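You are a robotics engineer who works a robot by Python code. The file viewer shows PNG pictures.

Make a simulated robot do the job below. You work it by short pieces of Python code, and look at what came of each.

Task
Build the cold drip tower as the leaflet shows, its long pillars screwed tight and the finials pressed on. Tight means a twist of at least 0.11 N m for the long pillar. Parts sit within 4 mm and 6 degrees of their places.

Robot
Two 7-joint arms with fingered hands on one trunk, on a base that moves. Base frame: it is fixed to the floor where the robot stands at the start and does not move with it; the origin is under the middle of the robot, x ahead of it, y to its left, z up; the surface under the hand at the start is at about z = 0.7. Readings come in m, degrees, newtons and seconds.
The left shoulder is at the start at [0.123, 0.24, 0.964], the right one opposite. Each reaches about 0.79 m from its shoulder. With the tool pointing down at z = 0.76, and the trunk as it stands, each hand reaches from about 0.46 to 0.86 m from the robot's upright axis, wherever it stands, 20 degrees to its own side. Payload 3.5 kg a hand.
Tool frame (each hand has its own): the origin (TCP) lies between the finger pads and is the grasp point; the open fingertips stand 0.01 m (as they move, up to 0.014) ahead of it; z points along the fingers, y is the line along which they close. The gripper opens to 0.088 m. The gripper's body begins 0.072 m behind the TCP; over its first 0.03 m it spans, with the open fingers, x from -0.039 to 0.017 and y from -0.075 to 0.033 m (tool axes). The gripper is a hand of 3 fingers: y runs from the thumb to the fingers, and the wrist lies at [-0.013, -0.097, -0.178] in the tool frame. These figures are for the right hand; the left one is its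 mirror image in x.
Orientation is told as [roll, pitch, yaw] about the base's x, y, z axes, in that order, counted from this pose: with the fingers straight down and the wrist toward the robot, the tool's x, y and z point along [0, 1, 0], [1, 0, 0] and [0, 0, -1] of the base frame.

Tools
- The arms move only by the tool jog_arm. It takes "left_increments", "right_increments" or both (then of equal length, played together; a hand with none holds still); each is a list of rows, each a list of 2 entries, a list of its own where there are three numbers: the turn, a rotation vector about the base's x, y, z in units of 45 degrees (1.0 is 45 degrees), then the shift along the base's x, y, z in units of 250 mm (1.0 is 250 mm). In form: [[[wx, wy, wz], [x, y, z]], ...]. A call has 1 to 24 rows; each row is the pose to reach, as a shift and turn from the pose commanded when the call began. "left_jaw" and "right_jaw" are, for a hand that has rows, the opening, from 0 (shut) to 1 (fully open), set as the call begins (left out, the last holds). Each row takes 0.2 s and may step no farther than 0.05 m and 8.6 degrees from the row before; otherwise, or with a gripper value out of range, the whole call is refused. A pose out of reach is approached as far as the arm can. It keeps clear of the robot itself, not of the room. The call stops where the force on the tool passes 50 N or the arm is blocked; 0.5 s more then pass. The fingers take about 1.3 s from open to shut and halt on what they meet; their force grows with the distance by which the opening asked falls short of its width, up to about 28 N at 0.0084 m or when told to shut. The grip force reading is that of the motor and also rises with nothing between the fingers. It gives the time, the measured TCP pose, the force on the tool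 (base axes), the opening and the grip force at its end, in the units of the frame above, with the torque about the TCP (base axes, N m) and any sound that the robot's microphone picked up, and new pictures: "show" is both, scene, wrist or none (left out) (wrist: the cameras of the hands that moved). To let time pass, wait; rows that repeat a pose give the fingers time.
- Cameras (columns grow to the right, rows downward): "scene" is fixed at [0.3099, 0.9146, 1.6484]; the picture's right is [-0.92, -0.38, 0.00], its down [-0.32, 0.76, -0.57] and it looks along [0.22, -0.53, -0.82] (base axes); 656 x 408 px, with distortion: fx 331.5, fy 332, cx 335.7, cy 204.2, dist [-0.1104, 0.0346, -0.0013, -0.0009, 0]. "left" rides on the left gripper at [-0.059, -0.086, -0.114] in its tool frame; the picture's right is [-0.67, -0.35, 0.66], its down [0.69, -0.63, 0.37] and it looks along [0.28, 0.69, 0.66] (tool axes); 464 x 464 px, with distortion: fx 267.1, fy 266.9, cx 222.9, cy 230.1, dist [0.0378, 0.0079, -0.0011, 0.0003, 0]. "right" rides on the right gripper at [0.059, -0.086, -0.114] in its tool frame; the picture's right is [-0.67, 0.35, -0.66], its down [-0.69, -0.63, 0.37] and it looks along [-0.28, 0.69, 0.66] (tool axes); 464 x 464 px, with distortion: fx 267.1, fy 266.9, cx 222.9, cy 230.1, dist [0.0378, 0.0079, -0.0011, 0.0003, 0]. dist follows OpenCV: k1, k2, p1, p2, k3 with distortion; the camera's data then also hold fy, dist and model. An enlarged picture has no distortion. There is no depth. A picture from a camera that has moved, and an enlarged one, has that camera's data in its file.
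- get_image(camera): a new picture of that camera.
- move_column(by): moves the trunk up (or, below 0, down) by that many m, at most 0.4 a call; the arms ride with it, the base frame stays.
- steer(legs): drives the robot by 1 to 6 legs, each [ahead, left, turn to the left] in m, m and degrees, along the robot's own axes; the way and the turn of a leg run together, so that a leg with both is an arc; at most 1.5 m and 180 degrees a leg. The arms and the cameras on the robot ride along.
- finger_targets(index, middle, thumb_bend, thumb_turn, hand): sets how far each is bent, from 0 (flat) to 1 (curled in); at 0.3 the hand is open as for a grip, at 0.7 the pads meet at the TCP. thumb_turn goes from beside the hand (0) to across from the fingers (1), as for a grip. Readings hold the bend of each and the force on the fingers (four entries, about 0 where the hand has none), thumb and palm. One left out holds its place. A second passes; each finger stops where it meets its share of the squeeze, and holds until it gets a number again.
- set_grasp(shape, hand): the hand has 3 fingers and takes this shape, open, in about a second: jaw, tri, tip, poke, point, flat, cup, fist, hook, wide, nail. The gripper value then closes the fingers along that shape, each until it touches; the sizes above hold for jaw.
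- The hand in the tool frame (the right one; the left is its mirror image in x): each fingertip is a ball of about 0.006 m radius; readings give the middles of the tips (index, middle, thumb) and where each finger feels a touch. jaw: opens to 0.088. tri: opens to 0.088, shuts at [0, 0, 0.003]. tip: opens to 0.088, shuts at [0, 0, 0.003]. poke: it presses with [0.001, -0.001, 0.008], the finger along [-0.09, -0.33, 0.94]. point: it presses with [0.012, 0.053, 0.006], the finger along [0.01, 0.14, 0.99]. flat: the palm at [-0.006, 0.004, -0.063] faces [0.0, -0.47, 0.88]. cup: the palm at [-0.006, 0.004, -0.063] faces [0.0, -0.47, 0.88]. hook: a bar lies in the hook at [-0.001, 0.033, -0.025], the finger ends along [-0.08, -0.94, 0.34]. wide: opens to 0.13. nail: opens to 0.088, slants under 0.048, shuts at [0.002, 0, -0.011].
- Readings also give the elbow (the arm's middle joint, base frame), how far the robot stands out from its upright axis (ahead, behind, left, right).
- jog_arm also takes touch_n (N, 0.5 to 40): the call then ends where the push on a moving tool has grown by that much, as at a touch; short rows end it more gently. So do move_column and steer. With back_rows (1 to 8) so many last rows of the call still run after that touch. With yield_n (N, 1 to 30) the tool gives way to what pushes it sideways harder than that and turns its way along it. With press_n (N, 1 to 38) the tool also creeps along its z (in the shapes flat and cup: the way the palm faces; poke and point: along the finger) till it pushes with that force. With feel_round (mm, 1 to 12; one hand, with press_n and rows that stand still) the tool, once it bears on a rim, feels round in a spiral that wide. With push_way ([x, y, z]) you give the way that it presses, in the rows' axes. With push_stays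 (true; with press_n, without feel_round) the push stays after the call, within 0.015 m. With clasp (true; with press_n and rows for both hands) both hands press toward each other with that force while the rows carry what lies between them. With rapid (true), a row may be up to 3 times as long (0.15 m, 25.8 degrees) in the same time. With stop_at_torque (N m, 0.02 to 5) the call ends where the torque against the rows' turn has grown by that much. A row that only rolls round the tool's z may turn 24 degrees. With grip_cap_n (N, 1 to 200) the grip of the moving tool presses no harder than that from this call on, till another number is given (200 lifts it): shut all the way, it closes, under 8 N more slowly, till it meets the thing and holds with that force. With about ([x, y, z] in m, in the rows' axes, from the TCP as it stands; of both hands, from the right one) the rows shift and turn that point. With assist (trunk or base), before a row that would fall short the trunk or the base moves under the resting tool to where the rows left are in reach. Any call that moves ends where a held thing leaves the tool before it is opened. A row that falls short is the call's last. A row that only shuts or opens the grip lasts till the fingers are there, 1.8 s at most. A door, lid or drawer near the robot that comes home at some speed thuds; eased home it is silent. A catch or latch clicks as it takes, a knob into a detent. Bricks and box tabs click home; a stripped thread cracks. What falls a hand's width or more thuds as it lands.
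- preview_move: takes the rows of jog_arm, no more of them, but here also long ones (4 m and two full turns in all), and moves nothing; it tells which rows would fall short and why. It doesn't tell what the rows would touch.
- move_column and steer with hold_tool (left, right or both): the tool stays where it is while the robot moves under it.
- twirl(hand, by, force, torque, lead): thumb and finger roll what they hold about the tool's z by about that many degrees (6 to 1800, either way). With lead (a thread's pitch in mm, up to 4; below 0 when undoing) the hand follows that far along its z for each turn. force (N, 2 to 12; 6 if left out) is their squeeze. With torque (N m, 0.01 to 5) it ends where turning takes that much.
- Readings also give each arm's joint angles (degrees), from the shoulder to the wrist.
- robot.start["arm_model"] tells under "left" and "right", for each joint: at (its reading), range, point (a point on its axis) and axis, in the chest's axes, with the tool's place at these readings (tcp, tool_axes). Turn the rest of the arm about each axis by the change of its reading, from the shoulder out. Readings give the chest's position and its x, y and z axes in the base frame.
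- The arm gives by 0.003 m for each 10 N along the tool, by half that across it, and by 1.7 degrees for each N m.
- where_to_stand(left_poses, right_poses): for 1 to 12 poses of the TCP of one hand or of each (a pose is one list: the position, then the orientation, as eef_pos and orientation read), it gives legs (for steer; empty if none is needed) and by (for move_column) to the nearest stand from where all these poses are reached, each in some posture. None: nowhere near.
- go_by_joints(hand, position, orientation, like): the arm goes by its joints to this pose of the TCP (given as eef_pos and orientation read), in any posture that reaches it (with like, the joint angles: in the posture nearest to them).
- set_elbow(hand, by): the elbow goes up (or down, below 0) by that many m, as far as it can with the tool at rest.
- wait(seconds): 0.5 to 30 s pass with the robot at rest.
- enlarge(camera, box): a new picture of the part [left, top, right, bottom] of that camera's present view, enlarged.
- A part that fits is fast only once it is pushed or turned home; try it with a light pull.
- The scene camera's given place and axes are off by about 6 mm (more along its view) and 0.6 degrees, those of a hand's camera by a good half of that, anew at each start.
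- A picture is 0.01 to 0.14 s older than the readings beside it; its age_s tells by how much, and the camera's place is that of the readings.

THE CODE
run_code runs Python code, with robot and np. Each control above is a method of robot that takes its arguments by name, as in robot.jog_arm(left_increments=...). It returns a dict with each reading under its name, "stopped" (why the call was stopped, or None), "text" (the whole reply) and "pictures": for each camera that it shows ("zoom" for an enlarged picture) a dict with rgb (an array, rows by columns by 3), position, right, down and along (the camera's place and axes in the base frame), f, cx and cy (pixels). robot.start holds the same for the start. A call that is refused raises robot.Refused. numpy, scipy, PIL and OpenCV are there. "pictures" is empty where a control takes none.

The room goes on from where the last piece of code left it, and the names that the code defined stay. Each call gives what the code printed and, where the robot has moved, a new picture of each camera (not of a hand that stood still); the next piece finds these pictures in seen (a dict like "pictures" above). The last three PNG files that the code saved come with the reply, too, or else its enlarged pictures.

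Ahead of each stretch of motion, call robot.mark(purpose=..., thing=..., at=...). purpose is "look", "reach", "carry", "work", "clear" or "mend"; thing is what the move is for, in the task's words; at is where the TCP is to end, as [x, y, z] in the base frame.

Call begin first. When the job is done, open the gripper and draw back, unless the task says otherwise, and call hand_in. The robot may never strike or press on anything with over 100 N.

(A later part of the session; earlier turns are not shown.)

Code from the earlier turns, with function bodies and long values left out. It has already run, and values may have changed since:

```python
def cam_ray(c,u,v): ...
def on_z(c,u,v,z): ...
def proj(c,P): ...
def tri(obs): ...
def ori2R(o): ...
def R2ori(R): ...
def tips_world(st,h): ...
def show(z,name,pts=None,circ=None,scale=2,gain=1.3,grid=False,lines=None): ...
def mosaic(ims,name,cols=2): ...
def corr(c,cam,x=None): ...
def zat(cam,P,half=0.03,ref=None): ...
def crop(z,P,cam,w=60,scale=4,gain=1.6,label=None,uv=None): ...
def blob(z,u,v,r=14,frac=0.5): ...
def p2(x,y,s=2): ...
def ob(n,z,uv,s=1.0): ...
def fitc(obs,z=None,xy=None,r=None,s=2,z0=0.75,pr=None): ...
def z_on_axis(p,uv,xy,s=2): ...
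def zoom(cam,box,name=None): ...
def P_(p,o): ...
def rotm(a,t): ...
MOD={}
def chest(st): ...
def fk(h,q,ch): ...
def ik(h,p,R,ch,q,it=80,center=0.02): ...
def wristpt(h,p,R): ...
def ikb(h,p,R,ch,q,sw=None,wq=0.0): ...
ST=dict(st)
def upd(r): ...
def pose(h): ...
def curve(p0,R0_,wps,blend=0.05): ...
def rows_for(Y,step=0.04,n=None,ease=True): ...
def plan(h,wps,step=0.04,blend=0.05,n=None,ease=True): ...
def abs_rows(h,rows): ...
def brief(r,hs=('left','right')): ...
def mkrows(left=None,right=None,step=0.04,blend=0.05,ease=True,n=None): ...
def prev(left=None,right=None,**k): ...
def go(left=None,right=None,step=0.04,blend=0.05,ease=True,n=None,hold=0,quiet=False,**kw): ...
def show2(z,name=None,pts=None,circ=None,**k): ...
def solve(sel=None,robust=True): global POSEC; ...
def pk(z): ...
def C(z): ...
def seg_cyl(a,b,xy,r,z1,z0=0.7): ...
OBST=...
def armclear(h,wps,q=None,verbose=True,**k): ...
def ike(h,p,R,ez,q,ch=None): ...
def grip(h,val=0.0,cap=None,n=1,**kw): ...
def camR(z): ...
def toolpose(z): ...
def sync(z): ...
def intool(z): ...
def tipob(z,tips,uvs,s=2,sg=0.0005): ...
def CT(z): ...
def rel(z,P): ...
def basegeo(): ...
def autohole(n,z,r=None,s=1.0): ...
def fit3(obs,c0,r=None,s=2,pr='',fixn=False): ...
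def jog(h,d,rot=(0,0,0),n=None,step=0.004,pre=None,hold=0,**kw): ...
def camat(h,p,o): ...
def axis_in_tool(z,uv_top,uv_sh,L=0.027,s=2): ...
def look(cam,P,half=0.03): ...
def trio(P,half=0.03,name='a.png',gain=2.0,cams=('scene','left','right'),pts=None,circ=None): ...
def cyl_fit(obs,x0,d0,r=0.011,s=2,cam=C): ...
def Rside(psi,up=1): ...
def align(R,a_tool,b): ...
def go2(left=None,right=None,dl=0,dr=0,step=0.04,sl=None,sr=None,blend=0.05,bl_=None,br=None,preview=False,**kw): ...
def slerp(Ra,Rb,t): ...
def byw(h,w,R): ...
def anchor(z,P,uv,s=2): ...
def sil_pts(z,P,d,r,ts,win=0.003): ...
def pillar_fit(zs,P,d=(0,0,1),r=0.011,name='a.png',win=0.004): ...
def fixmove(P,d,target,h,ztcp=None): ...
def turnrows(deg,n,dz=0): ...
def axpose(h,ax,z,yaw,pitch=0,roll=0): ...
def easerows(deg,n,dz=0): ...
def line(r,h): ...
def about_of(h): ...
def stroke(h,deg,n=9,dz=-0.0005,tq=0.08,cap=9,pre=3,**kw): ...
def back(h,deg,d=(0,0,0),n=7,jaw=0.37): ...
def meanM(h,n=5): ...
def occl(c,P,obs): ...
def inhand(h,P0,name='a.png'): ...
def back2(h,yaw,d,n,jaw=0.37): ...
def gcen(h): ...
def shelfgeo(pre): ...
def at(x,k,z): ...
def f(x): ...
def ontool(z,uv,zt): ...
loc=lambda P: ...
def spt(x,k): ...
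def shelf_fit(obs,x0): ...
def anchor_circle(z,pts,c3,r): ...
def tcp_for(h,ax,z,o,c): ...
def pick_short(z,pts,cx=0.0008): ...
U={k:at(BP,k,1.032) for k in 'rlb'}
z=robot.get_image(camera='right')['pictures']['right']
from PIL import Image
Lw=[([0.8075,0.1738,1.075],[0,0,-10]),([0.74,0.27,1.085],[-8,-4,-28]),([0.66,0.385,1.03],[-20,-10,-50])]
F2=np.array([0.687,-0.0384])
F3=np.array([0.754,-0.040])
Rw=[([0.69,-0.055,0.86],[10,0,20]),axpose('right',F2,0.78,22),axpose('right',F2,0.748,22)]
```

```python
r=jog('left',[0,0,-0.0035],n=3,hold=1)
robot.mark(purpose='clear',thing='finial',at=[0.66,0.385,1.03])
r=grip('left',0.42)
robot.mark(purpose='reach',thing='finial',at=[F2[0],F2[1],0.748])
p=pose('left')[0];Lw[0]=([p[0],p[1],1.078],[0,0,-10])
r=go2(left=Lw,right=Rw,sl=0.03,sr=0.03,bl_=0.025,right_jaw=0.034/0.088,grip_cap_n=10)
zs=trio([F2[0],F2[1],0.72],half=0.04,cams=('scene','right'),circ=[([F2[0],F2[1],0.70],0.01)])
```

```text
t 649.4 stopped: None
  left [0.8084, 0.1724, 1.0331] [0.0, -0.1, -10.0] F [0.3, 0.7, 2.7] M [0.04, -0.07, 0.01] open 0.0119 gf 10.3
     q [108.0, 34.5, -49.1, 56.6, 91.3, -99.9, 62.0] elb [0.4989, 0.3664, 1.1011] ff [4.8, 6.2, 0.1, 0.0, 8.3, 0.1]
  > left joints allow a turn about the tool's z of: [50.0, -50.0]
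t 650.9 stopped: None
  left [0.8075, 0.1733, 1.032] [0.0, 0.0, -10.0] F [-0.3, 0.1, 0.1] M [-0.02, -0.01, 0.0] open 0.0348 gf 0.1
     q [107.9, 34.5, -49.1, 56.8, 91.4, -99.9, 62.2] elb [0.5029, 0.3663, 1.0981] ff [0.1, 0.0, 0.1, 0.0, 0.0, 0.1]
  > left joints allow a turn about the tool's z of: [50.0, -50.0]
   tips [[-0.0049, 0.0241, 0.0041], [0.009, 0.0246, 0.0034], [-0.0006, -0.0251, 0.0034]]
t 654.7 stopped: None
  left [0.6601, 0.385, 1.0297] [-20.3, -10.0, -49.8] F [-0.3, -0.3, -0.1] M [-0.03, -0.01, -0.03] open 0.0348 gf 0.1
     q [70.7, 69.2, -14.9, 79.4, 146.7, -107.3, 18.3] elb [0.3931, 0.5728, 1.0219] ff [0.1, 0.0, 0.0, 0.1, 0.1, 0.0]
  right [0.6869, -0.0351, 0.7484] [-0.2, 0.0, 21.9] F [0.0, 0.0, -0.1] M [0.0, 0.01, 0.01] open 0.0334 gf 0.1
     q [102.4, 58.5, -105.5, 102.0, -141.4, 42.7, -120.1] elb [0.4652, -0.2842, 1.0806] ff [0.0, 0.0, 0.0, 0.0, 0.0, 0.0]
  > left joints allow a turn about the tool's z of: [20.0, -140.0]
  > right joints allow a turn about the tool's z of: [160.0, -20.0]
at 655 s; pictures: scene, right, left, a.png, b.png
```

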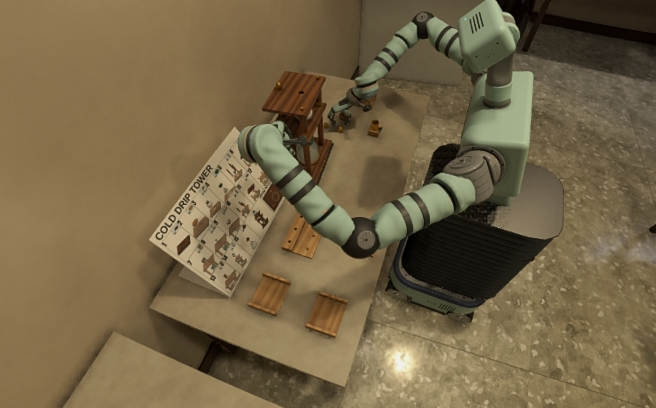

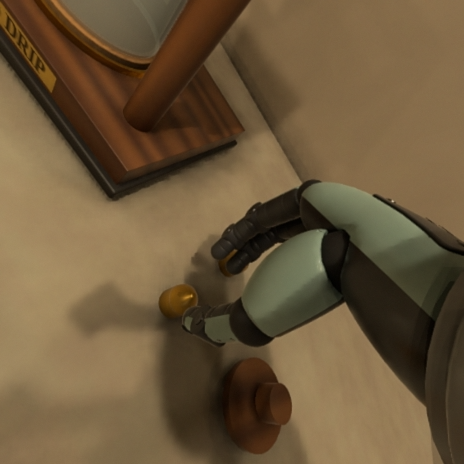

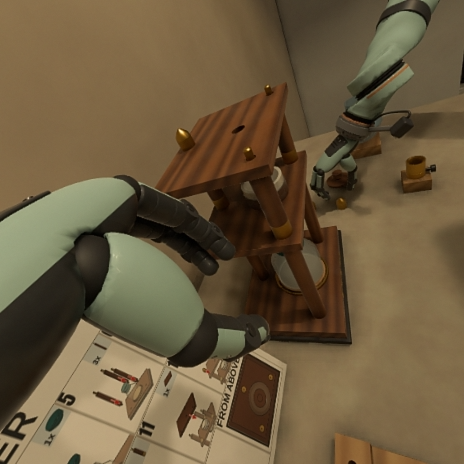

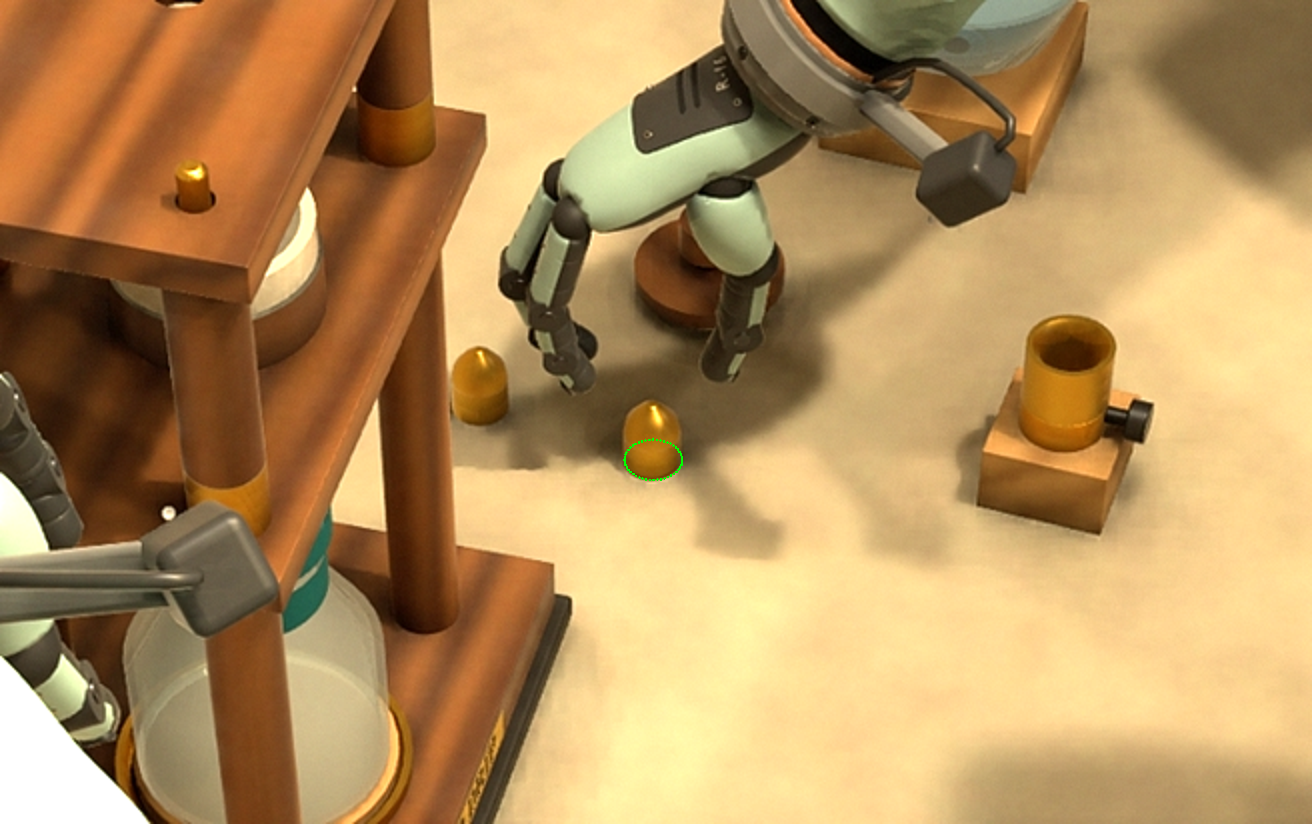

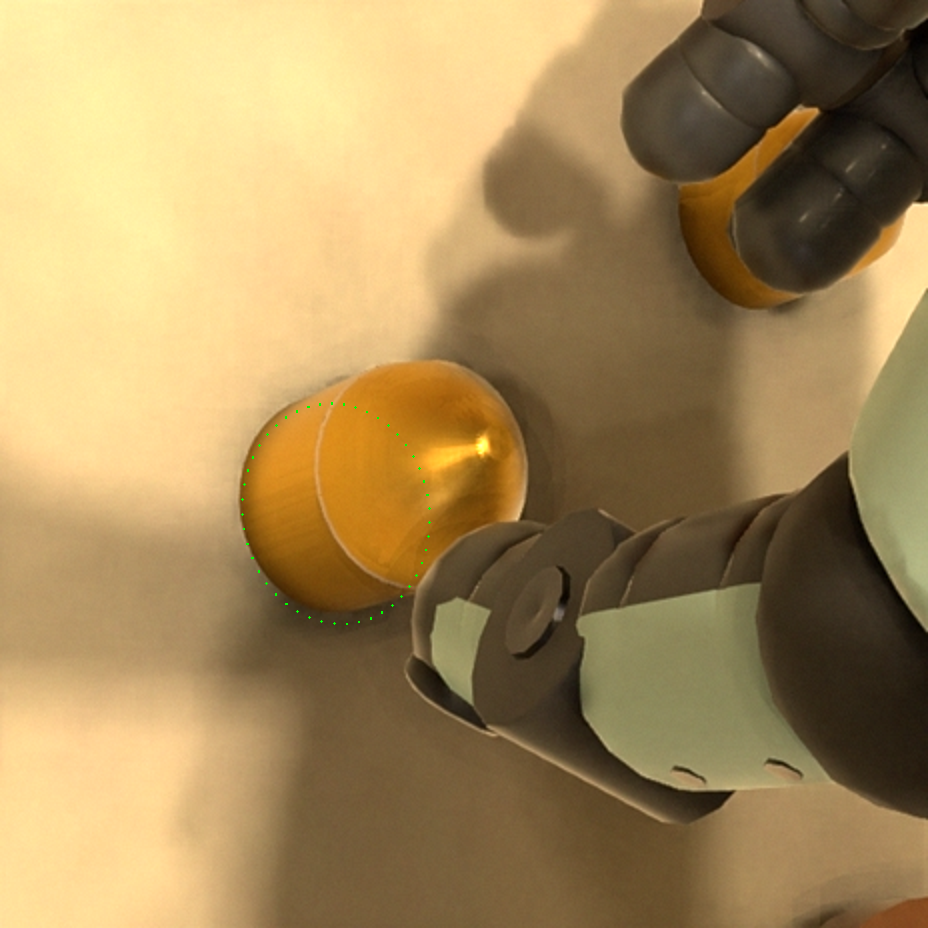

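```python
x=fitc([(zs['right'],[(286,407),(255,440),(240,490),(246,540),(275,587),(310,607),(340,611)])],z=0.70,r=0.010,pr='bottom')
x2=fitc([(zs['right'],[(352,378),(325,420),(316,470),(324,520),(350,560),(385,583),(410,589)])],z=0.713,r=0.010,pr='ring')
print(rel(zs['right'],x),rel(zs['right'],x2),rel(zs['right'],[x[0],x[1],0.748]))
print(pose('right'))
```

```text
bottom [ 0.6873 -0.0375  0.7     0.01  ] rms mm 0.11
ring [ 0.6872 -0.0375  0.713   0.01  ] rms mm 0.11
[-0.002  -0.0015  0.047 ] [-0.002  -0.0017  0.034 ] [-0.0021 -0.0017 -0.001 ]
(array([ 0.6869, -0.0351,  0.7484]), array([[-0.373 ,  0.9278,  0.0013],
       [ 0.9278,  0.373 , -0.0032],
       [-0.0035,  0.    , -1.    ]]))
at 655 s; pictures: none, as the robot has not moved
```

```python
p,R=pose('right');d=R@np.array([0,-0.0012,0])
robot.mark(purpose='reach',thing='finial',at=[p[0]+d[0],p[1]+d[1],0.713])
r=jog('right',[d[0],d[1],0.7130-p[2]],step=0.009,pre=0.3)
r=grip('right',0.0,cap=10);gcen('right')
z=zat('right',[F2[0],F2[1],0.713],0.03);show2(z,'a.png',gain=2.0)
Rw=[([p[0],p[1]-0.005,0.80],[0,0,22]),([0.655,-0.04,0.95],[0,0,28]),([0.655,0.02,1.075],[0,0,32]),axpose('right',U['l'],1.075,36),axpose('right',U['l'],1.054,36)]
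OBST['fin_b']=(U['b'][:2],0.011,1.047)
armclear('right',Rw);r=go2(right=Rw,sr=0.035,br=0.04,preview=True)
```

```text
t 655.8 stopped: None
  right [0.6851, -0.0369, 0.7121] [-0.1, 0.1, 21.9] F [-0.5, -0.6, 0.1] M [-0.01, 0.02, -0.01] open 0.0334 gf 0.0
     q [97.3, 56.2, -104.8, 99.3, -146.9, 41.5, -116.9] elb [0.4669, -0.2863, 1.054] ff [0.0, 0.0, 0.0, 0.1, 0.0, 0.0]
  > right joints allow a turn about the tool's z of: [150.0, -20.0]
t 657.1 stopped: None
  right [0.6851, -0.0368, 0.7122] [-0.2, 0.1, 21.9] F [-0.3, 0.4, 0.2] M [0.01, 0.0, -0.04] open 0.0098 gf 9.9
     q [97.3, 56.2, -104.8, 99.3, -146.9, 41.5, -116.9] elb [0.4669, -0.2863, 1.054] ff [3.0, 1.1, 0.1, 0.0, 4.0, 0.0]
  > right joints allow a turn about the tool's z of: [150.0, -20.0]
   tips [[0.0056, 0.0099, 0.0038], [-0.009, 0.0102, 0.0041], [0.0005, -0.0148, 0.0027]]
grip centre mm [-1.9 -1.4] thumb x 0.5 r 13.6
right end q [ 136.   22.  -94.   56.  -90.   69. -171.] elbow [ 0.463 -0.062  1.204] err 0.0 close: {}
20 right hand would fall short: row 19 (row 19: joint 7 at its end (1 is at the shoulder); short by 0.01 m and 0.0 degrees; another posture of the arm reaches the last pose; with assist the robot looks for a place from which the rows are in reach)
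right fingertips at the last pose, as now bent (base frame): [[0.703, 0.25, 1.051], [0.712, 0.239, 1.051], [0.685, 0.231, 1.052]]
at 657 s; pictures: scene, right, a.png
```

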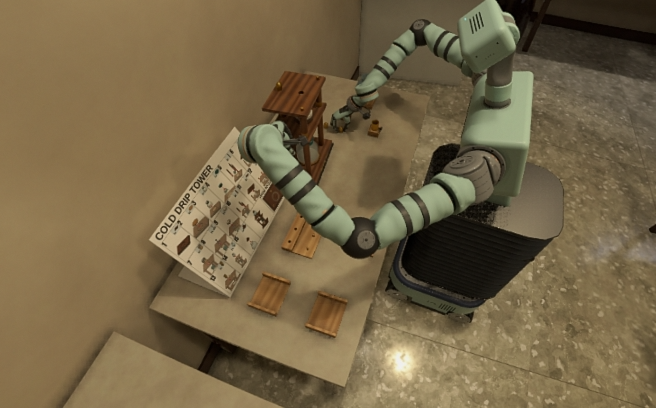

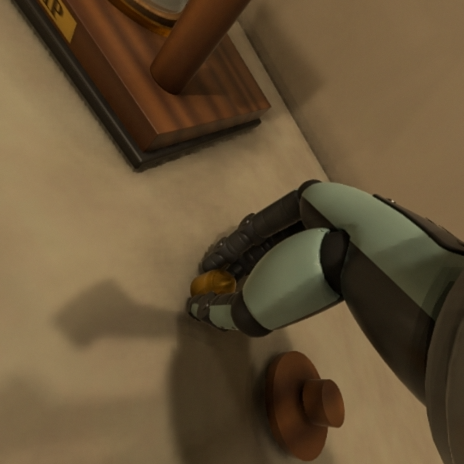

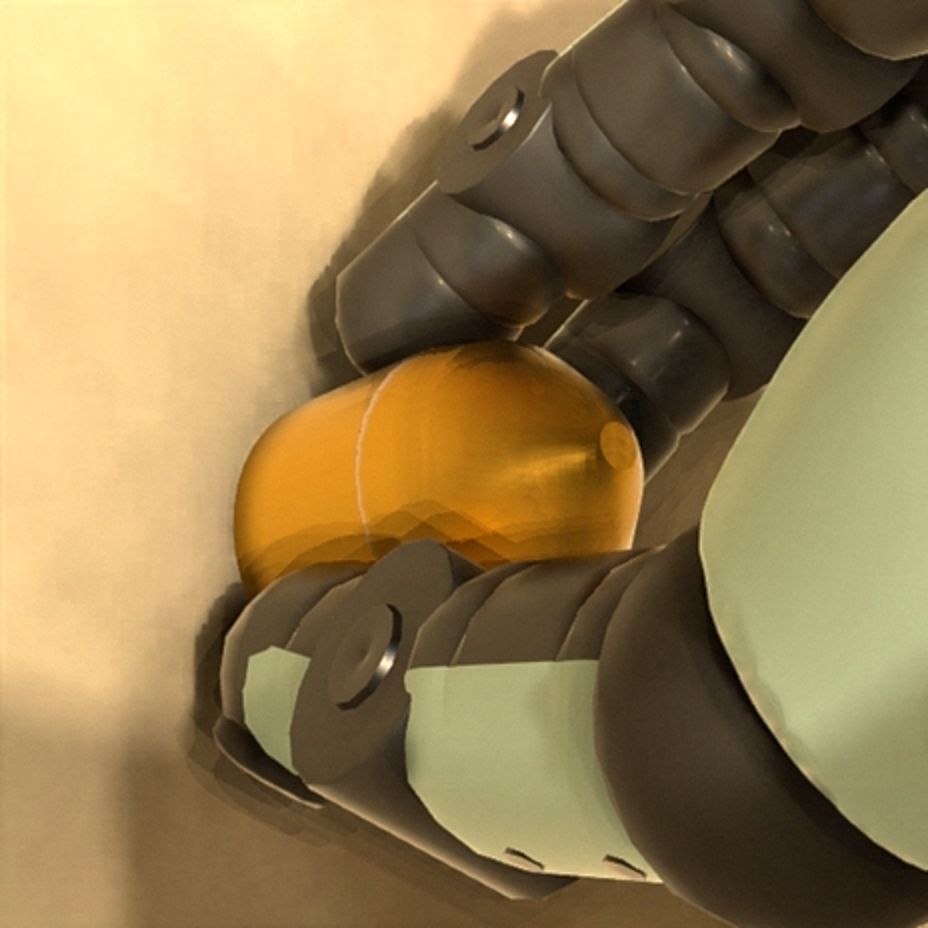

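```python
CENT=np.array([0.7377,0.1645])
print(robot.start['arm_model']['right'] if False else [ (j['range']) for j in robot.start['arm_model']['right']['joints']] if 'joints' in robot.start['arm_model']['right'] else robot.start['arm_model']['right'].keys())
def P6(xy,z,yaw,pitch=0): return [float(xy[0]),float(xy[1]),z,0,pitch,yaw]
for nm,ps in [('fin',[P6(U['l'],1.06,40),P6(U['l'],1.03,40),P6(F3,0.713,22),P6(U['r'],1.06,28)]),
              ('valve',[P6((0.5554,-0.0828),0.752,30),P6(CENT,1.10,33),P6(CENT,1.045,33)]),
              ('globe',[P6((0.654,-0.259),0.82,10),P6(CENT,1.19,33),P6(CENT,1.14,33),P6((0.70,-0.1266),0.728,20)])]:
    print(nm,robot.where_to_stand(right_poses=ps)['text'])
```

```text
dict_keys(['at', 'range', 'point', 'axis', 'slides', 'tcp', 'tool_axes'])
fin legs: [[0.075, 0.075, 0.0]]
by: 0.0
valve legs: [[0.075, 0.075, 0.0]]
by: 0.0
globe legs: [[0.0, 0.0, 30.0]]
by: 0.1
at 657 s; pictures: scene
```

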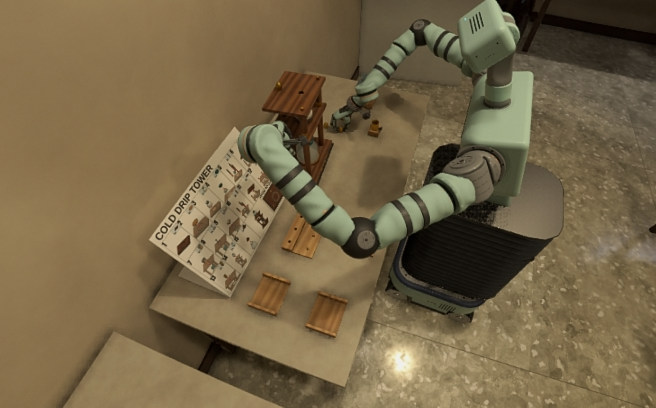

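```python
m=MOD['right'];print(np.degrees(m['lo']).round(),np.degrees(m['hi']).round());ch0=chest(ST);print(ch0)
qr=np.radians(ST['right_joint angles'])
def test(dx,dy,dz,targets,yaws=(-10,0,10,20,30,40,50,60)):
    ch=(ch0[0]+[dx,dy,dz],ch0[1])
    for nm,xy,z in targets:
        out=[]
        for yaw in yaws:
            q,e,ea,pts=ikb('right',[xy[0],xy[1],z],ori2R([0,0,yaw]),ch,np.radians([110,50,-100,90,-115,50,-140]),np.radians(-100),0.0005)
            mg=np.degrees(np.minimum(q-m['lo'],m['hi']-q));sw=np.linalg.norm(pts[5]-pts[1])
            out.append(f"{yaw}:"+(f"{mg.min():.0f}(j{mg.argmin()+1},{sw:.2f})" if e<0.001 and ea<0.5 else '--'))
        print('  ',nm.ljust(9),' '.join(o.ljust(16) for o in out))
TG=[('studL hi',U['l'],1.075),('studL',U['l'],1.033),('F3',F3,0.713),('studR',U['r'],1.07),('valve',(0.5554,-0.0828),0.752),('valve top',CENT,1.10),('globe',(0.654,-0.259),0.82),('globe hi',CENT,1.19),('globe on',CENT,1.14),('lid',(0.70,-0.1266),0.728)]
for d in [(0,0,0),(0,0,0.1),(0,0.1,0.0),(0,0.1,0.08),(0,0.06,0.1)]:
    print(d);test(*d,TG)
```

```text
[ -66.  -23. -147.    2. -164. -164. -172.] [170. 147. 147. 144. 164. 164. 172.]
(array([0.1472, 0.1023, 1.0441]), array([[ 0.9609, -0.0017,  0.2768],
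       [ 0.0014,  1.    ,  0.0011],
       [-0.2768, -0.0007,  0.9609]]))
(0, 0, 0)
   studL hi  -10:27(j1,0.58)  0:27(j1,0.57)    10:22(j7,0.56)   20:15(j7,0.55)   30:5(j7,0.55)    40:--            50:--            60:--           
   studL     -10:30(j1,0.56)  0:30(j1,0.55)    10:30(j7,0.54)   20:22(j7,0.54)   30:12(j7,0.54)   40:--            50:--            60:--           
   F3        -10:18(j5,0.49)  0:21(j5,0.48)    10:26(j5,0.49)   20:36(j5,0.49)   30:17(j7,0.50)   40:--            50:--            60:--           
   studR     -10:30(j1,0.50)  0:30(j1,0.50)    10:24(j7,0.49)   20:14(j7,0.49)   30:2(j7,0.50)    40:--            50:--            60:--           
   valve     -10:--           0:--             10:--            20:--            30:5(j5,0.30)    40:16(j4,0.31)   50:18(j7,0.32)   60:1(j7,0.34)   
   valve top -10:24(j7,0.57)  0:20(j7,0.56)    10:13(j7,0.56)   20:4(j7,0.55)    30:--            40:--            50:--            60:--           
   globe     -10:26(j5,0.37)  0:33(j4,0.38)    10:21(j7,0.39)   20:1(j7,0.40)    30:--            40:--            50:--            60:--           
   globe hi  -10:--           0:--             10:--            20:--            30:--            40:--            50:--            60:--           
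   globe on  -10:11(j7,0.59)  0:10(j7,0.58)    10:4(j7,0.57)    20:--            30:--            40:--            50:--            60:--           
   lid       -10:11(j5,0.42)  0:14(j5,0.42)    10:20(j5,0.43)   20:30(j5,0.43)   30:17(j7,0.44)   40:--            50:--            60:1(j5,0.49)   
(0, 0, 0.1)
   studL hi  -10:33(j2,0.55)  0:35(j1,0.54)    10:36(j1,0.53)   20:31(j7,0.53)   30:21(j7,0.53)   40:7(j7,0.53)    50:--            60:--           
   studL     -10:33(j2,0.55)  0:36(j2,0.53)    10:40(j2,0.53)   20:37(j7,0.52)   30:26(j7,0.52)   40:13(j7,0.52)   50:--            60:--           
   F3        -10:12(j5,0.53)  0:15(j5,0.52)    10:21(j5,0.53)   20:32(j5,0.53)   30:13(j7,0.54)   40:--            50:--            60:1(j5,0.57)   
   studR     -10:39(j1,0.48)  0:40(j1,0.47)    10:39(j7,0.47)   20:29(j7,0.47)   30:16(j7,0.47)   40:1(j7,0.47)    50:--            60:--           
   valve     -10:--           0:--             10:--            20:--            30:--            40:1(j5,0.36)    50:11(j5,0.37)   60:3(j7,0.38)   
   valve top -10:36(j1,0.54)  0:37(j1,0.53)    10:30(j7,0.53)   20:21(j7,0.52)   30:9(j7,0.53)    40:--            50:--            60:--           
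   globe     -10:11(j5,0.40)  0:17(j5,0.41)    10:29(j5,0.41)   20:15(j7,0.43)   30:--            40:1(j5,0.46)    50:1(j5,0.47)    60:1(j5,0.49)   
   globe hi  -10:27(j7,0.57)  0:22(j7,0.56)    10:15(j7,0.55)   20:6(j7,0.55)    30:--            40:--            50:--            60:--           
   globe on  -10:33(j1,0.55)  0:31(j7,0.54)    10:24(j7,0.54)   20:15(j7,0.53)   30:3(j7,0.54)    40:--            50:--            60:--           
   lid       -10:2(j5,0.46)   0:4(j5,0.46)     10:9(j5,0.47)    20:18(j5,0.47)   30:26(j7,0.48)   40:--            50:1(j5,0.51)    60:1(j5,0.52)   
(0, 0.1, 0.0)
   studL hi  -10:27(j1,0.52)  0:27(j1,0.51)    10:28(j1,0.50)   20:19(j7,0.50)   30:7(j7,0.50)    40:--            50:--            60:--           
   studL     -10:31(j1,0.50)  0:31(j1,0.49)    10:32(j1,0.49)   20:26(j7,0.49)   30:14(j7,0.49)   40:1(j7,0.49)    50:--            60:--           
   F3        -10:20(j5,0.48)  0:26(j5,0.48)    10:35(j5,0.48)   20:20(j7,0.49)   30:--            40:--            50:--            60:1(j5,0.54)   
   studR     -10:32(j1,0.47)  0:27(j7,0.47)    10:18(j7,0.47)   20:6(j7,0.47)    30:--            40:--            50:--            60:--           
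   valve     -10:--           0:--             10:1(j5,0.29)    20:9(j5,0.30)    30:17(j4,0.32)   40:8(j7,0.33)    50:--            60:--           
   valve top -10:29(j1,0.53)  0:23(j7,0.52)    10:15(j7,0.52)   20:4(j7,0.52)    30:--            40:--            50:--            60:--           
   globe     -10:31(j7,0.42)  0:11(j7,0.43)    10:--            20:--            30:--            40:--            50:--            60:1(j5,0.52)   
   globe hi  -10:10(j7,0.57)  0:4(j7,0.56)     10:--            20:--            30:--            40:--            50:--            60:--           
   globe on  -10:22(j7,0.54)  0:16(j7,0.54)    10:7(j7,0.53)    20:--            30:--            40:--            50:--            60:--           
   lid       -10:18(j5,0.43)  0:24(j5,0.43)    10:36(j5,0.44)   20:12(j7,0.45)   30:--            40:--            50:1(j5,0.50)    60:1(j5,0.51)   
(0, 0.1, 0.08)
   studL hi  -10:34(j1,0.49)  0:35(j1,0.48)    10:35(j1,0.48)   20:31(j7,0.48)   30:20(j7,0.48)   40:5(j7,0.48)    50:--            60:--           
   studL     -10:39(j1,0.48)  0:39(j1,0.48)    10:40(j1,0.47)   20:37(j7,0.47)   30:26(j7,0.47)   40:11(j7,0.47)   50:--            60:--           
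   F3        -10:15(j5,0.51)  0:20(j5,0.51)    10:30(j5,0.51)   20:22(j7,0.52)   30:--            40:--            50:1(j5,0.56)    60:1(j5,0.57)   
   studR     -10:40(j1,0.44)  0:39(j7,0.44)    10:29(j7,0.44)   20:18(j7,0.44)   30:3(j7,0.45)    40:--            50:--            60:--           
   valve     -10:--           0:--             10:--            20:--            30:1(j5,0.35)    40:19(j5,0.36)   50:1(j7,0.38)    60:1(j5,0.40)   
   valve top -10:36(j1,0.50)  0:36(j7,0.49)    10:27(j7,0.49)   20:16(j7,0.49)   30:3(j7,0.49)    40:--            50:--            60:--           
   globe     -10:32(j5,0.43)  0:26(j7,0.44)    10:--            20:--            30:1(j5,0.49)    40:1(j5,0.50)    50:1(j5,0.52)    60:1(j5,0.54)   
   globe hi  -10:28(j7,0.53)  0:21(j7,0.52)    10:13(j7,0.52)   20:2(j7,0.52)    30:--            40:--            50:--            60:--           
   globe on  -10:32(j1,0.51)  0:30(j7,0.50)    10:21(j7,0.50)   20:10(j7,0.50)   30:--            40:--            50:--            60:--           
   lid       -10:9(j5,0.46)   0:14(j5,0.47)    10:25(j5,0.47)   20:20(j7,0.48)   30:--            40:1(j5,0.51)    50:1(j5,0.52)    60:1(j5,0.54)   
(0, 0.06, 0.1)
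   studL hi  -10:36(j1,0.51)  0:36(j1,0.50)    10:36(j1,0.50)   20:34(j7,0.49)   30:23(j7,0.49)   40:9(j7,0.50)    50:--            60:--           
   studL     -10:40(j1,0.51)  0:40(j1,0.50)    10:41(j1,0.49)   20:39(j7,0.49)   30:29(j7,0.49)   40:15(j7,0.49)   50:--            60:--           
   F3        -10:13(j5,0.52)  0:17(j5,0.52)    10:24(j5,0.52)   20:31(j7,0.53)   30:--            40:--            50:1(j5,0.56)    60:1(j5,0.57)   
   studR     -10:41(j5,0.45)  0:41(j1,0.45)    10:35(j7,0.45)   20:24(j7,0.45)   30:11(j7,0.45)   40:--            50:--            60:--           
   valve     -10:--           0:--             10:--            20:--            30:1(j5,0.35)    40:3(j5,0.36)    50:16(j7,0.38)   60:1(j5,0.39)   
   valve top -10:37(j1,0.51)  0:37(j1,0.50)    10:31(j7,0.50)   20:21(j7,0.50)   30:8(j7,0.50)    40:--            50:--            60:--           
   globe     -10:20(j5,0.42)  0:31(j5,0.43)    10:19(j7,0.44)   20:--            30:--            40:1(j5,0.49)    50:1(j5,0.50)    60:1(j5,0.52)   
   globe hi  -10:29(j1,0.54)  0:25(j7,0.53)    10:17(j7,0.53)   20:7(j7,0.53)    30:--            40:--            50:--            60:--           
   globe on  -10:33(j1,0.52)  0:33(j7,0.51)    10:25(j7,0.51)   20:15(j7,0.51)   30:2(j7,0.51)    40:--            50:--            60:--           
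   lid       -10:4(j5,0.47)   0:8(j5,0.47)     10:15(j5,0.47)   20:31(j5,0.48)   30:1(j7,0.49)    40:--            50:1(j5,0.52)    60:1(j5,0.54)
at 657 s; pictures: none, as the robot has not moved
```

```python
p,R=pose('right')
Rw=[([p[0],p[1]-0.004,0.80],[0,0,22]),([0.66,-0.04,0.96],[0,0,20]),([0.655,0.02,1.078],[0,0,18]),tcp_for('right',U['l'],1.075,[0,0,20],[-0.002,-0.002,0]),tcp_for('right',U['l'],1.052,[0,0,20],[-0.002,-0.002,0])]
print(Rw)
armclear('right',Rw);r=go2(right=Rw,sr=0.033,br=0.035,preview=True)
rows=abs_rows('right',plan('right',Rw,0.033,0.035));print(np.array([a for a,b in rows]).round(3))
```

```text
[([np.float64(0.6851), np.float64(-0.0408), 0.8], [0, 0, 22]), ([0.66, -0.04, 0.96], [0, 0, 20]), ([0.655, 0.02, 1.078], [0, 0, 18]), array([0.699 , 0.2414, 1.075 ]), array([0.699 , 0.2414, 1.052 ])]
Traceback (most recent call last):
  File "code25", line 10, in armclear
    rows=abs_rows(h,plan(h,wps,**k));best={}
                    ~~~~^^^^^^^^^^^
  File "code21", line 38, in plan
    p,R=pose(h);Y=curve(p,R,wps,blend);Q=rows_for(Y,step,n,ease)
                  ~~~~~^^^^^^^^^^^^^^^
  File "code21", line 14, in curve
    Rs.append(Rs[-1] if o is None else (np.array(o) if np.shape(o)==(3,3) else ori2R(o)))
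                                                                               ~~~~~^^^
  File "code8", line 5, in ori2R
    def ori2R(o): return Rot.from_euler('xyz',o,degrees=True).as_matrix()@R0T
                         ~~~~~~~~~~~~~~^^^^^^^^^^^^^^^^^^^^^^
ValueError: Expected `angles` to be at most 2-dimensional with width equal to number of axes specified, got () for shape
at 657 s; pictures: none, as the robot has not moved
```

```python
def W(h,ax,z,o,c): return (tcp_for(h,ax,z,o,c),list(o))
cF=[-0.002,-0.002,0]
Rw=[([p[0],p[1]-0.004,0.80],[0,0,22]),([0.66,-0.04,0.96],[0,0,20]),([0.655,0.02,1.078],[0,0,18]),W('right',U['l'],1.075,[0,0,20],cF),W('right',U['l'],1.052,[0,0,20],cF)]
armclear('right',Rw);r=go2(right=Rw,sr=0.033,br=0.035,preview=True)
rows=abs_rows('right',plan('right',Rw,0.033,0.035));print(np.array([a for a,b in rows]).round(3))
```

```text
right end q [ 138.   19.  -95.   55. -100.   76. -154.] elbow [ 0.456 -0.044  1.206] err 0.0 close: {}
21 every row is in reach
right fingertips at the last pose, as now bent (base frame): [[0.707, 0.25, 1.049], [0.713, 0.237, 1.049], [0.686, 0.237, 1.05]]
[[ 0.685 -0.038  0.73 ]
 [ 0.685 -0.039  0.761]
 [ 0.684 -0.04   0.793]
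 [ 0.681 -0.041  0.824]
 [ 0.676 -0.041  0.855]
 [ 0.672 -0.04   0.886]
 [ 0.667 -0.04   0.917]
 [ 0.662 -0.038  0.949]
 [ 0.659 -0.03   0.979]
 [ 0.658 -0.016  1.007]
 [ 0.657 -0.002  1.035]
 [ 0.656  0.015  1.062]
 [ 0.659  0.042  1.077]
 [ 0.665  0.073  1.077]
 [ 0.672  0.104  1.077]
 [ 0.678  0.134  1.076]
 [ 0.684  0.165  1.076]
 [ 0.69   0.196  1.076]
 [ 0.696  0.227  1.075]
 [ 0.699  0.241  1.063]
 [ 0.699  0.241  1.052]]
at 657 s; pictures: scene
```

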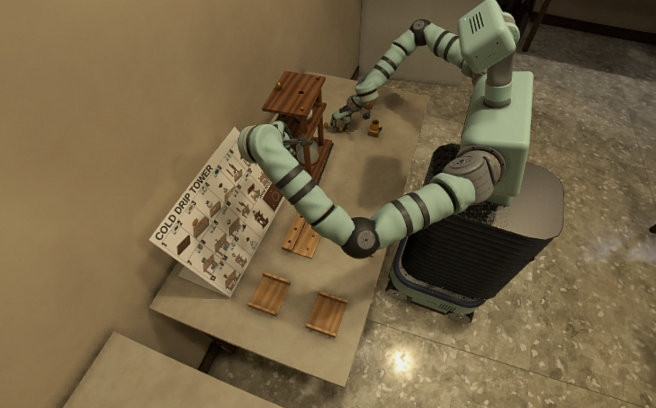

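```python
robot.mark(purpose='carry',thing='finial',at=[0.699,0.2414,1.035])
r=go2(right=Rw,sr=0.033,br=0.035)
zs=trio([U['l'][0],U['l'][1],1.04],half=0.035)
```

```text
t 662.4 stopped: None
  right [0.6995, 0.2409, 1.0539] [-0.1, 0.0, 20.0] F [-0.9, 0.2, 0.8] M [0.02, 0.0, 0.0] open 0.0108 gf 7.2
     q [138.5, 19.6, -95.4, 55.8, -99.3, 75.1, -153.1] elb [0.4514, -0.0466, 1.2127] ff [4.7, 3.5, 0.1, 0.1, 6.5, 0.0]
  > right joints allow a turn about the tool's z of: [20.0, -10.0]
at 662 s; pictures: scene, right, a.png, b.png, c.png
```

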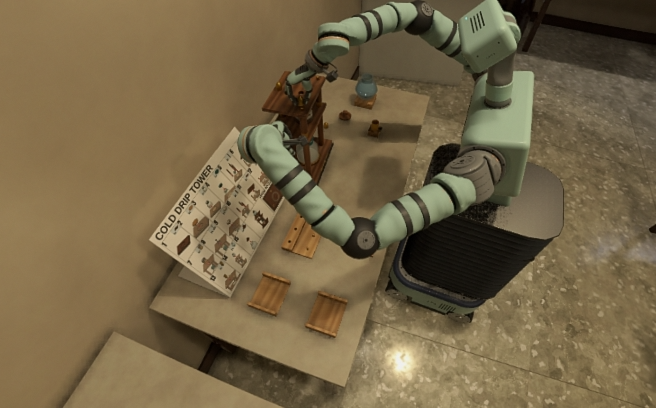

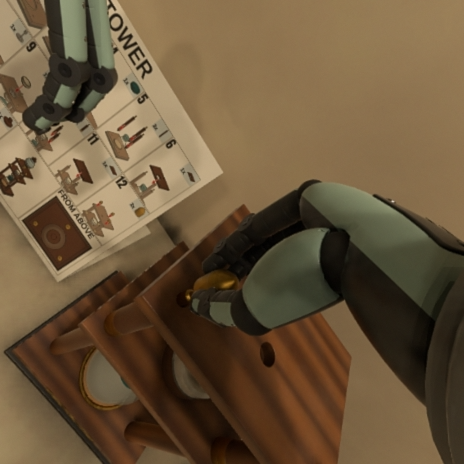

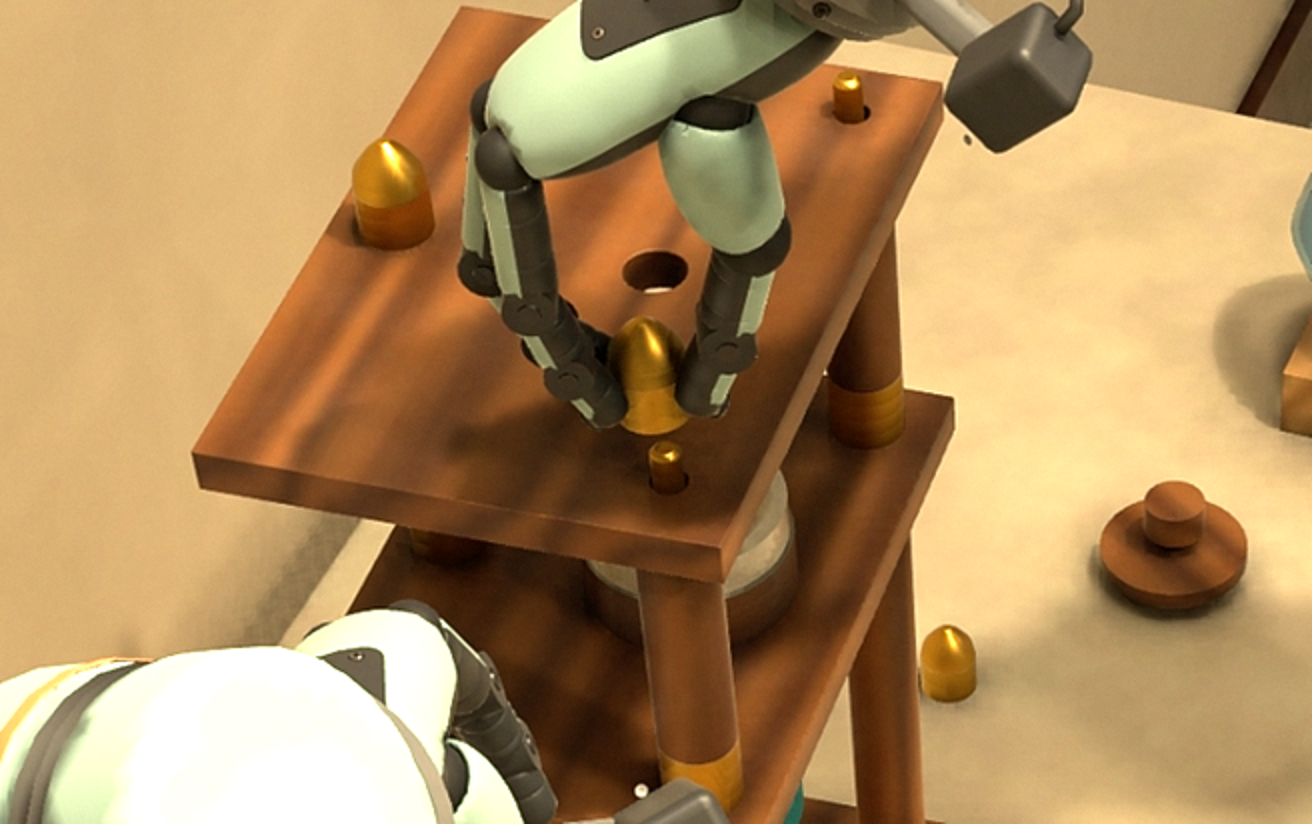

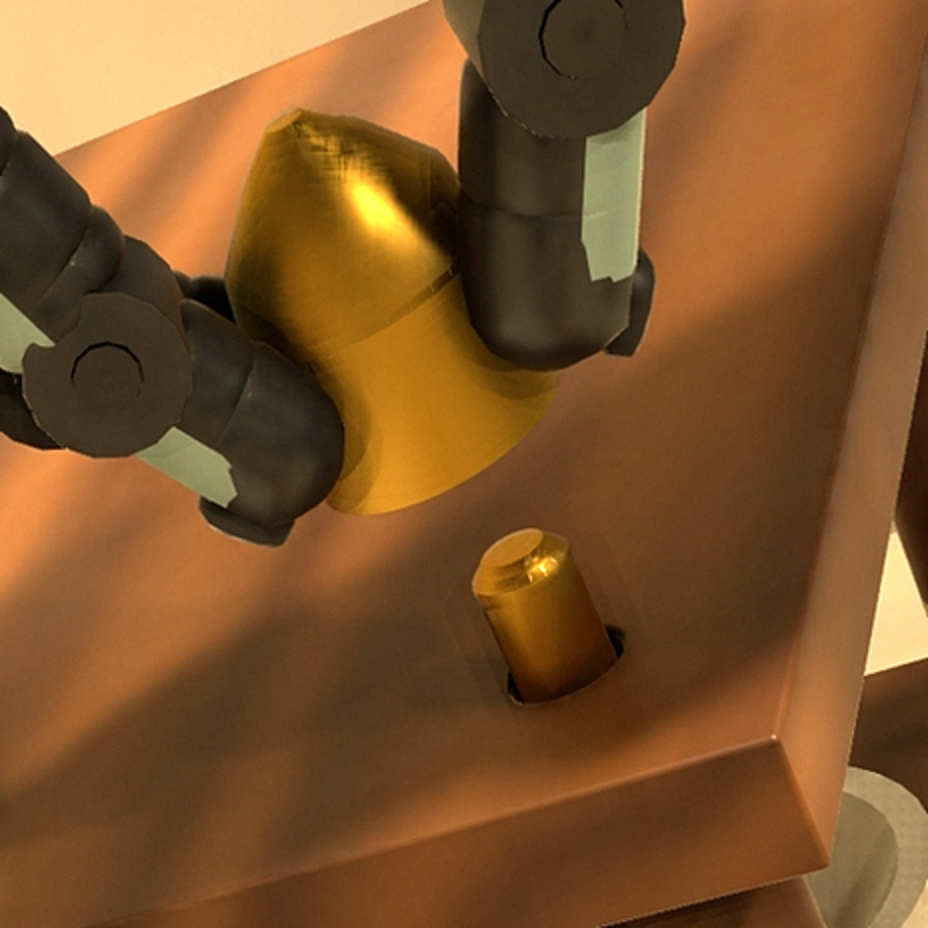

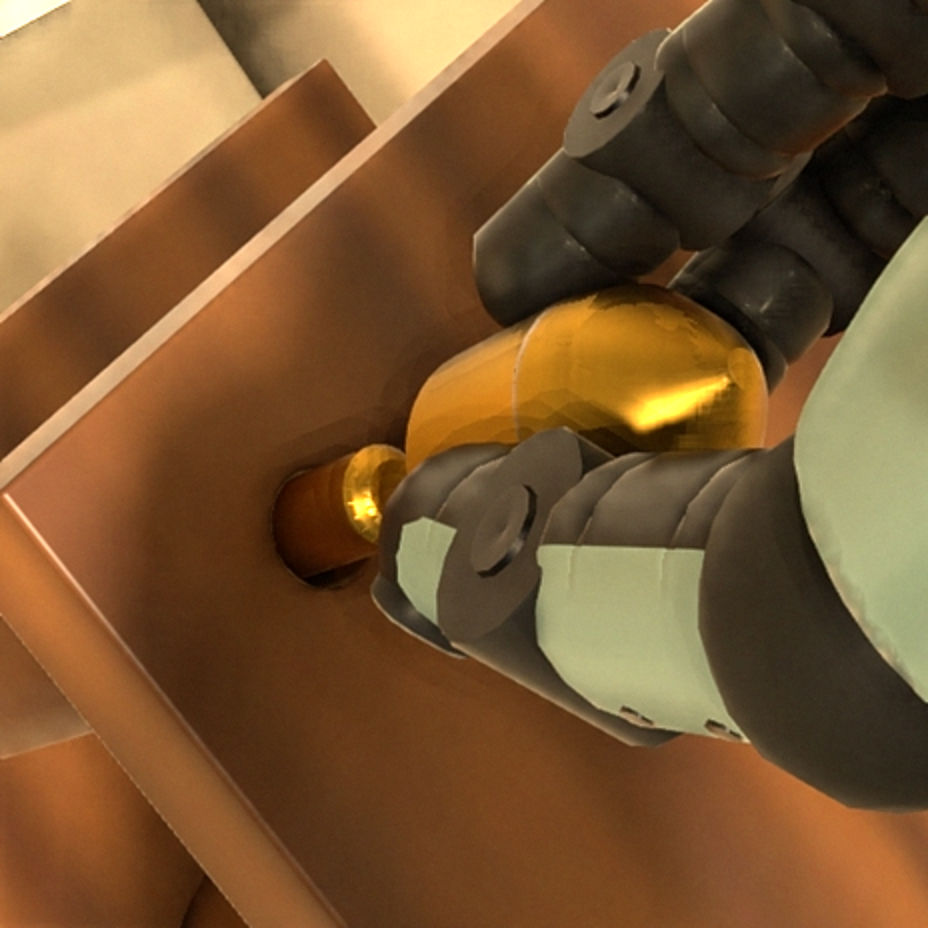

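```python
def finfit(zs,k,holes,rims,tips=None,ztop=None):
    H=np.array([U[k][0],U[k][1],1.020]);T=H+[0,0,0.011]
    for c,uv in holes.items(): print(c,'anchor mm',(anchor(zs[c],H,uv)*1000).round(1))
    if ztop: print('stud top',(tri([(C(zs[c]),*p2(*uv)) for c,uv in ztop.items()])[0]-H)*1000)
    x=fitc([(zs[c],pts) for c,pts in rims.items()],r=0.010,z0=1.04,pr='rim');print('rim offset mm',((x[:3]-H)*1000).round(1))
    if tips: print('tip offset mm',((tri([(C(zs[c]),*p2(*uv)) for c,uv in tips.items()])[0]-H)*1000).round(1))
    for c,nm in zip(zs,'abc'): show2(zs[c],nm+'.png',pts=[H,T,x[:3]],circ=[(x[:3],0.010),(H,0.005),(T,0.0027)],gain=2.0)
    return x[:3]-H
e=finfit(zs,'l',{'scene':(669,483),'left':(566,664),'right':(329,525)},
 {'left':[(330,505),(350,514),(390,510),(440,494),(490,466),(530,431),(555,397)],'right':[(440,368),(420,392),(409,420),(406,450)],'scene':[(623,426),(640,434),(660,434),(680,427)]},
 {'left':(284,120),'right':(740,366),'scene':(646,320)},{'left':(513,547),'scene':(665,448)})
```

```text
scene anchor mm [-0.1  0.3 -0.4]
left anchor mm [ 0.2  0.8 -1.3]
right anchor mm [-0.4  0.8 -0.5]
stud top [ 1.0122 -1.8148  9.8476]
rim [0.701  0.2365 1.04   0.01  ] rms mm 0.62
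rim offset mm [ 3.3 -2.3 20. ]
tip offset mm [ 2.5 -0.6 47.1]
at 662 s; pictures: a.png, b.png, c.png
```

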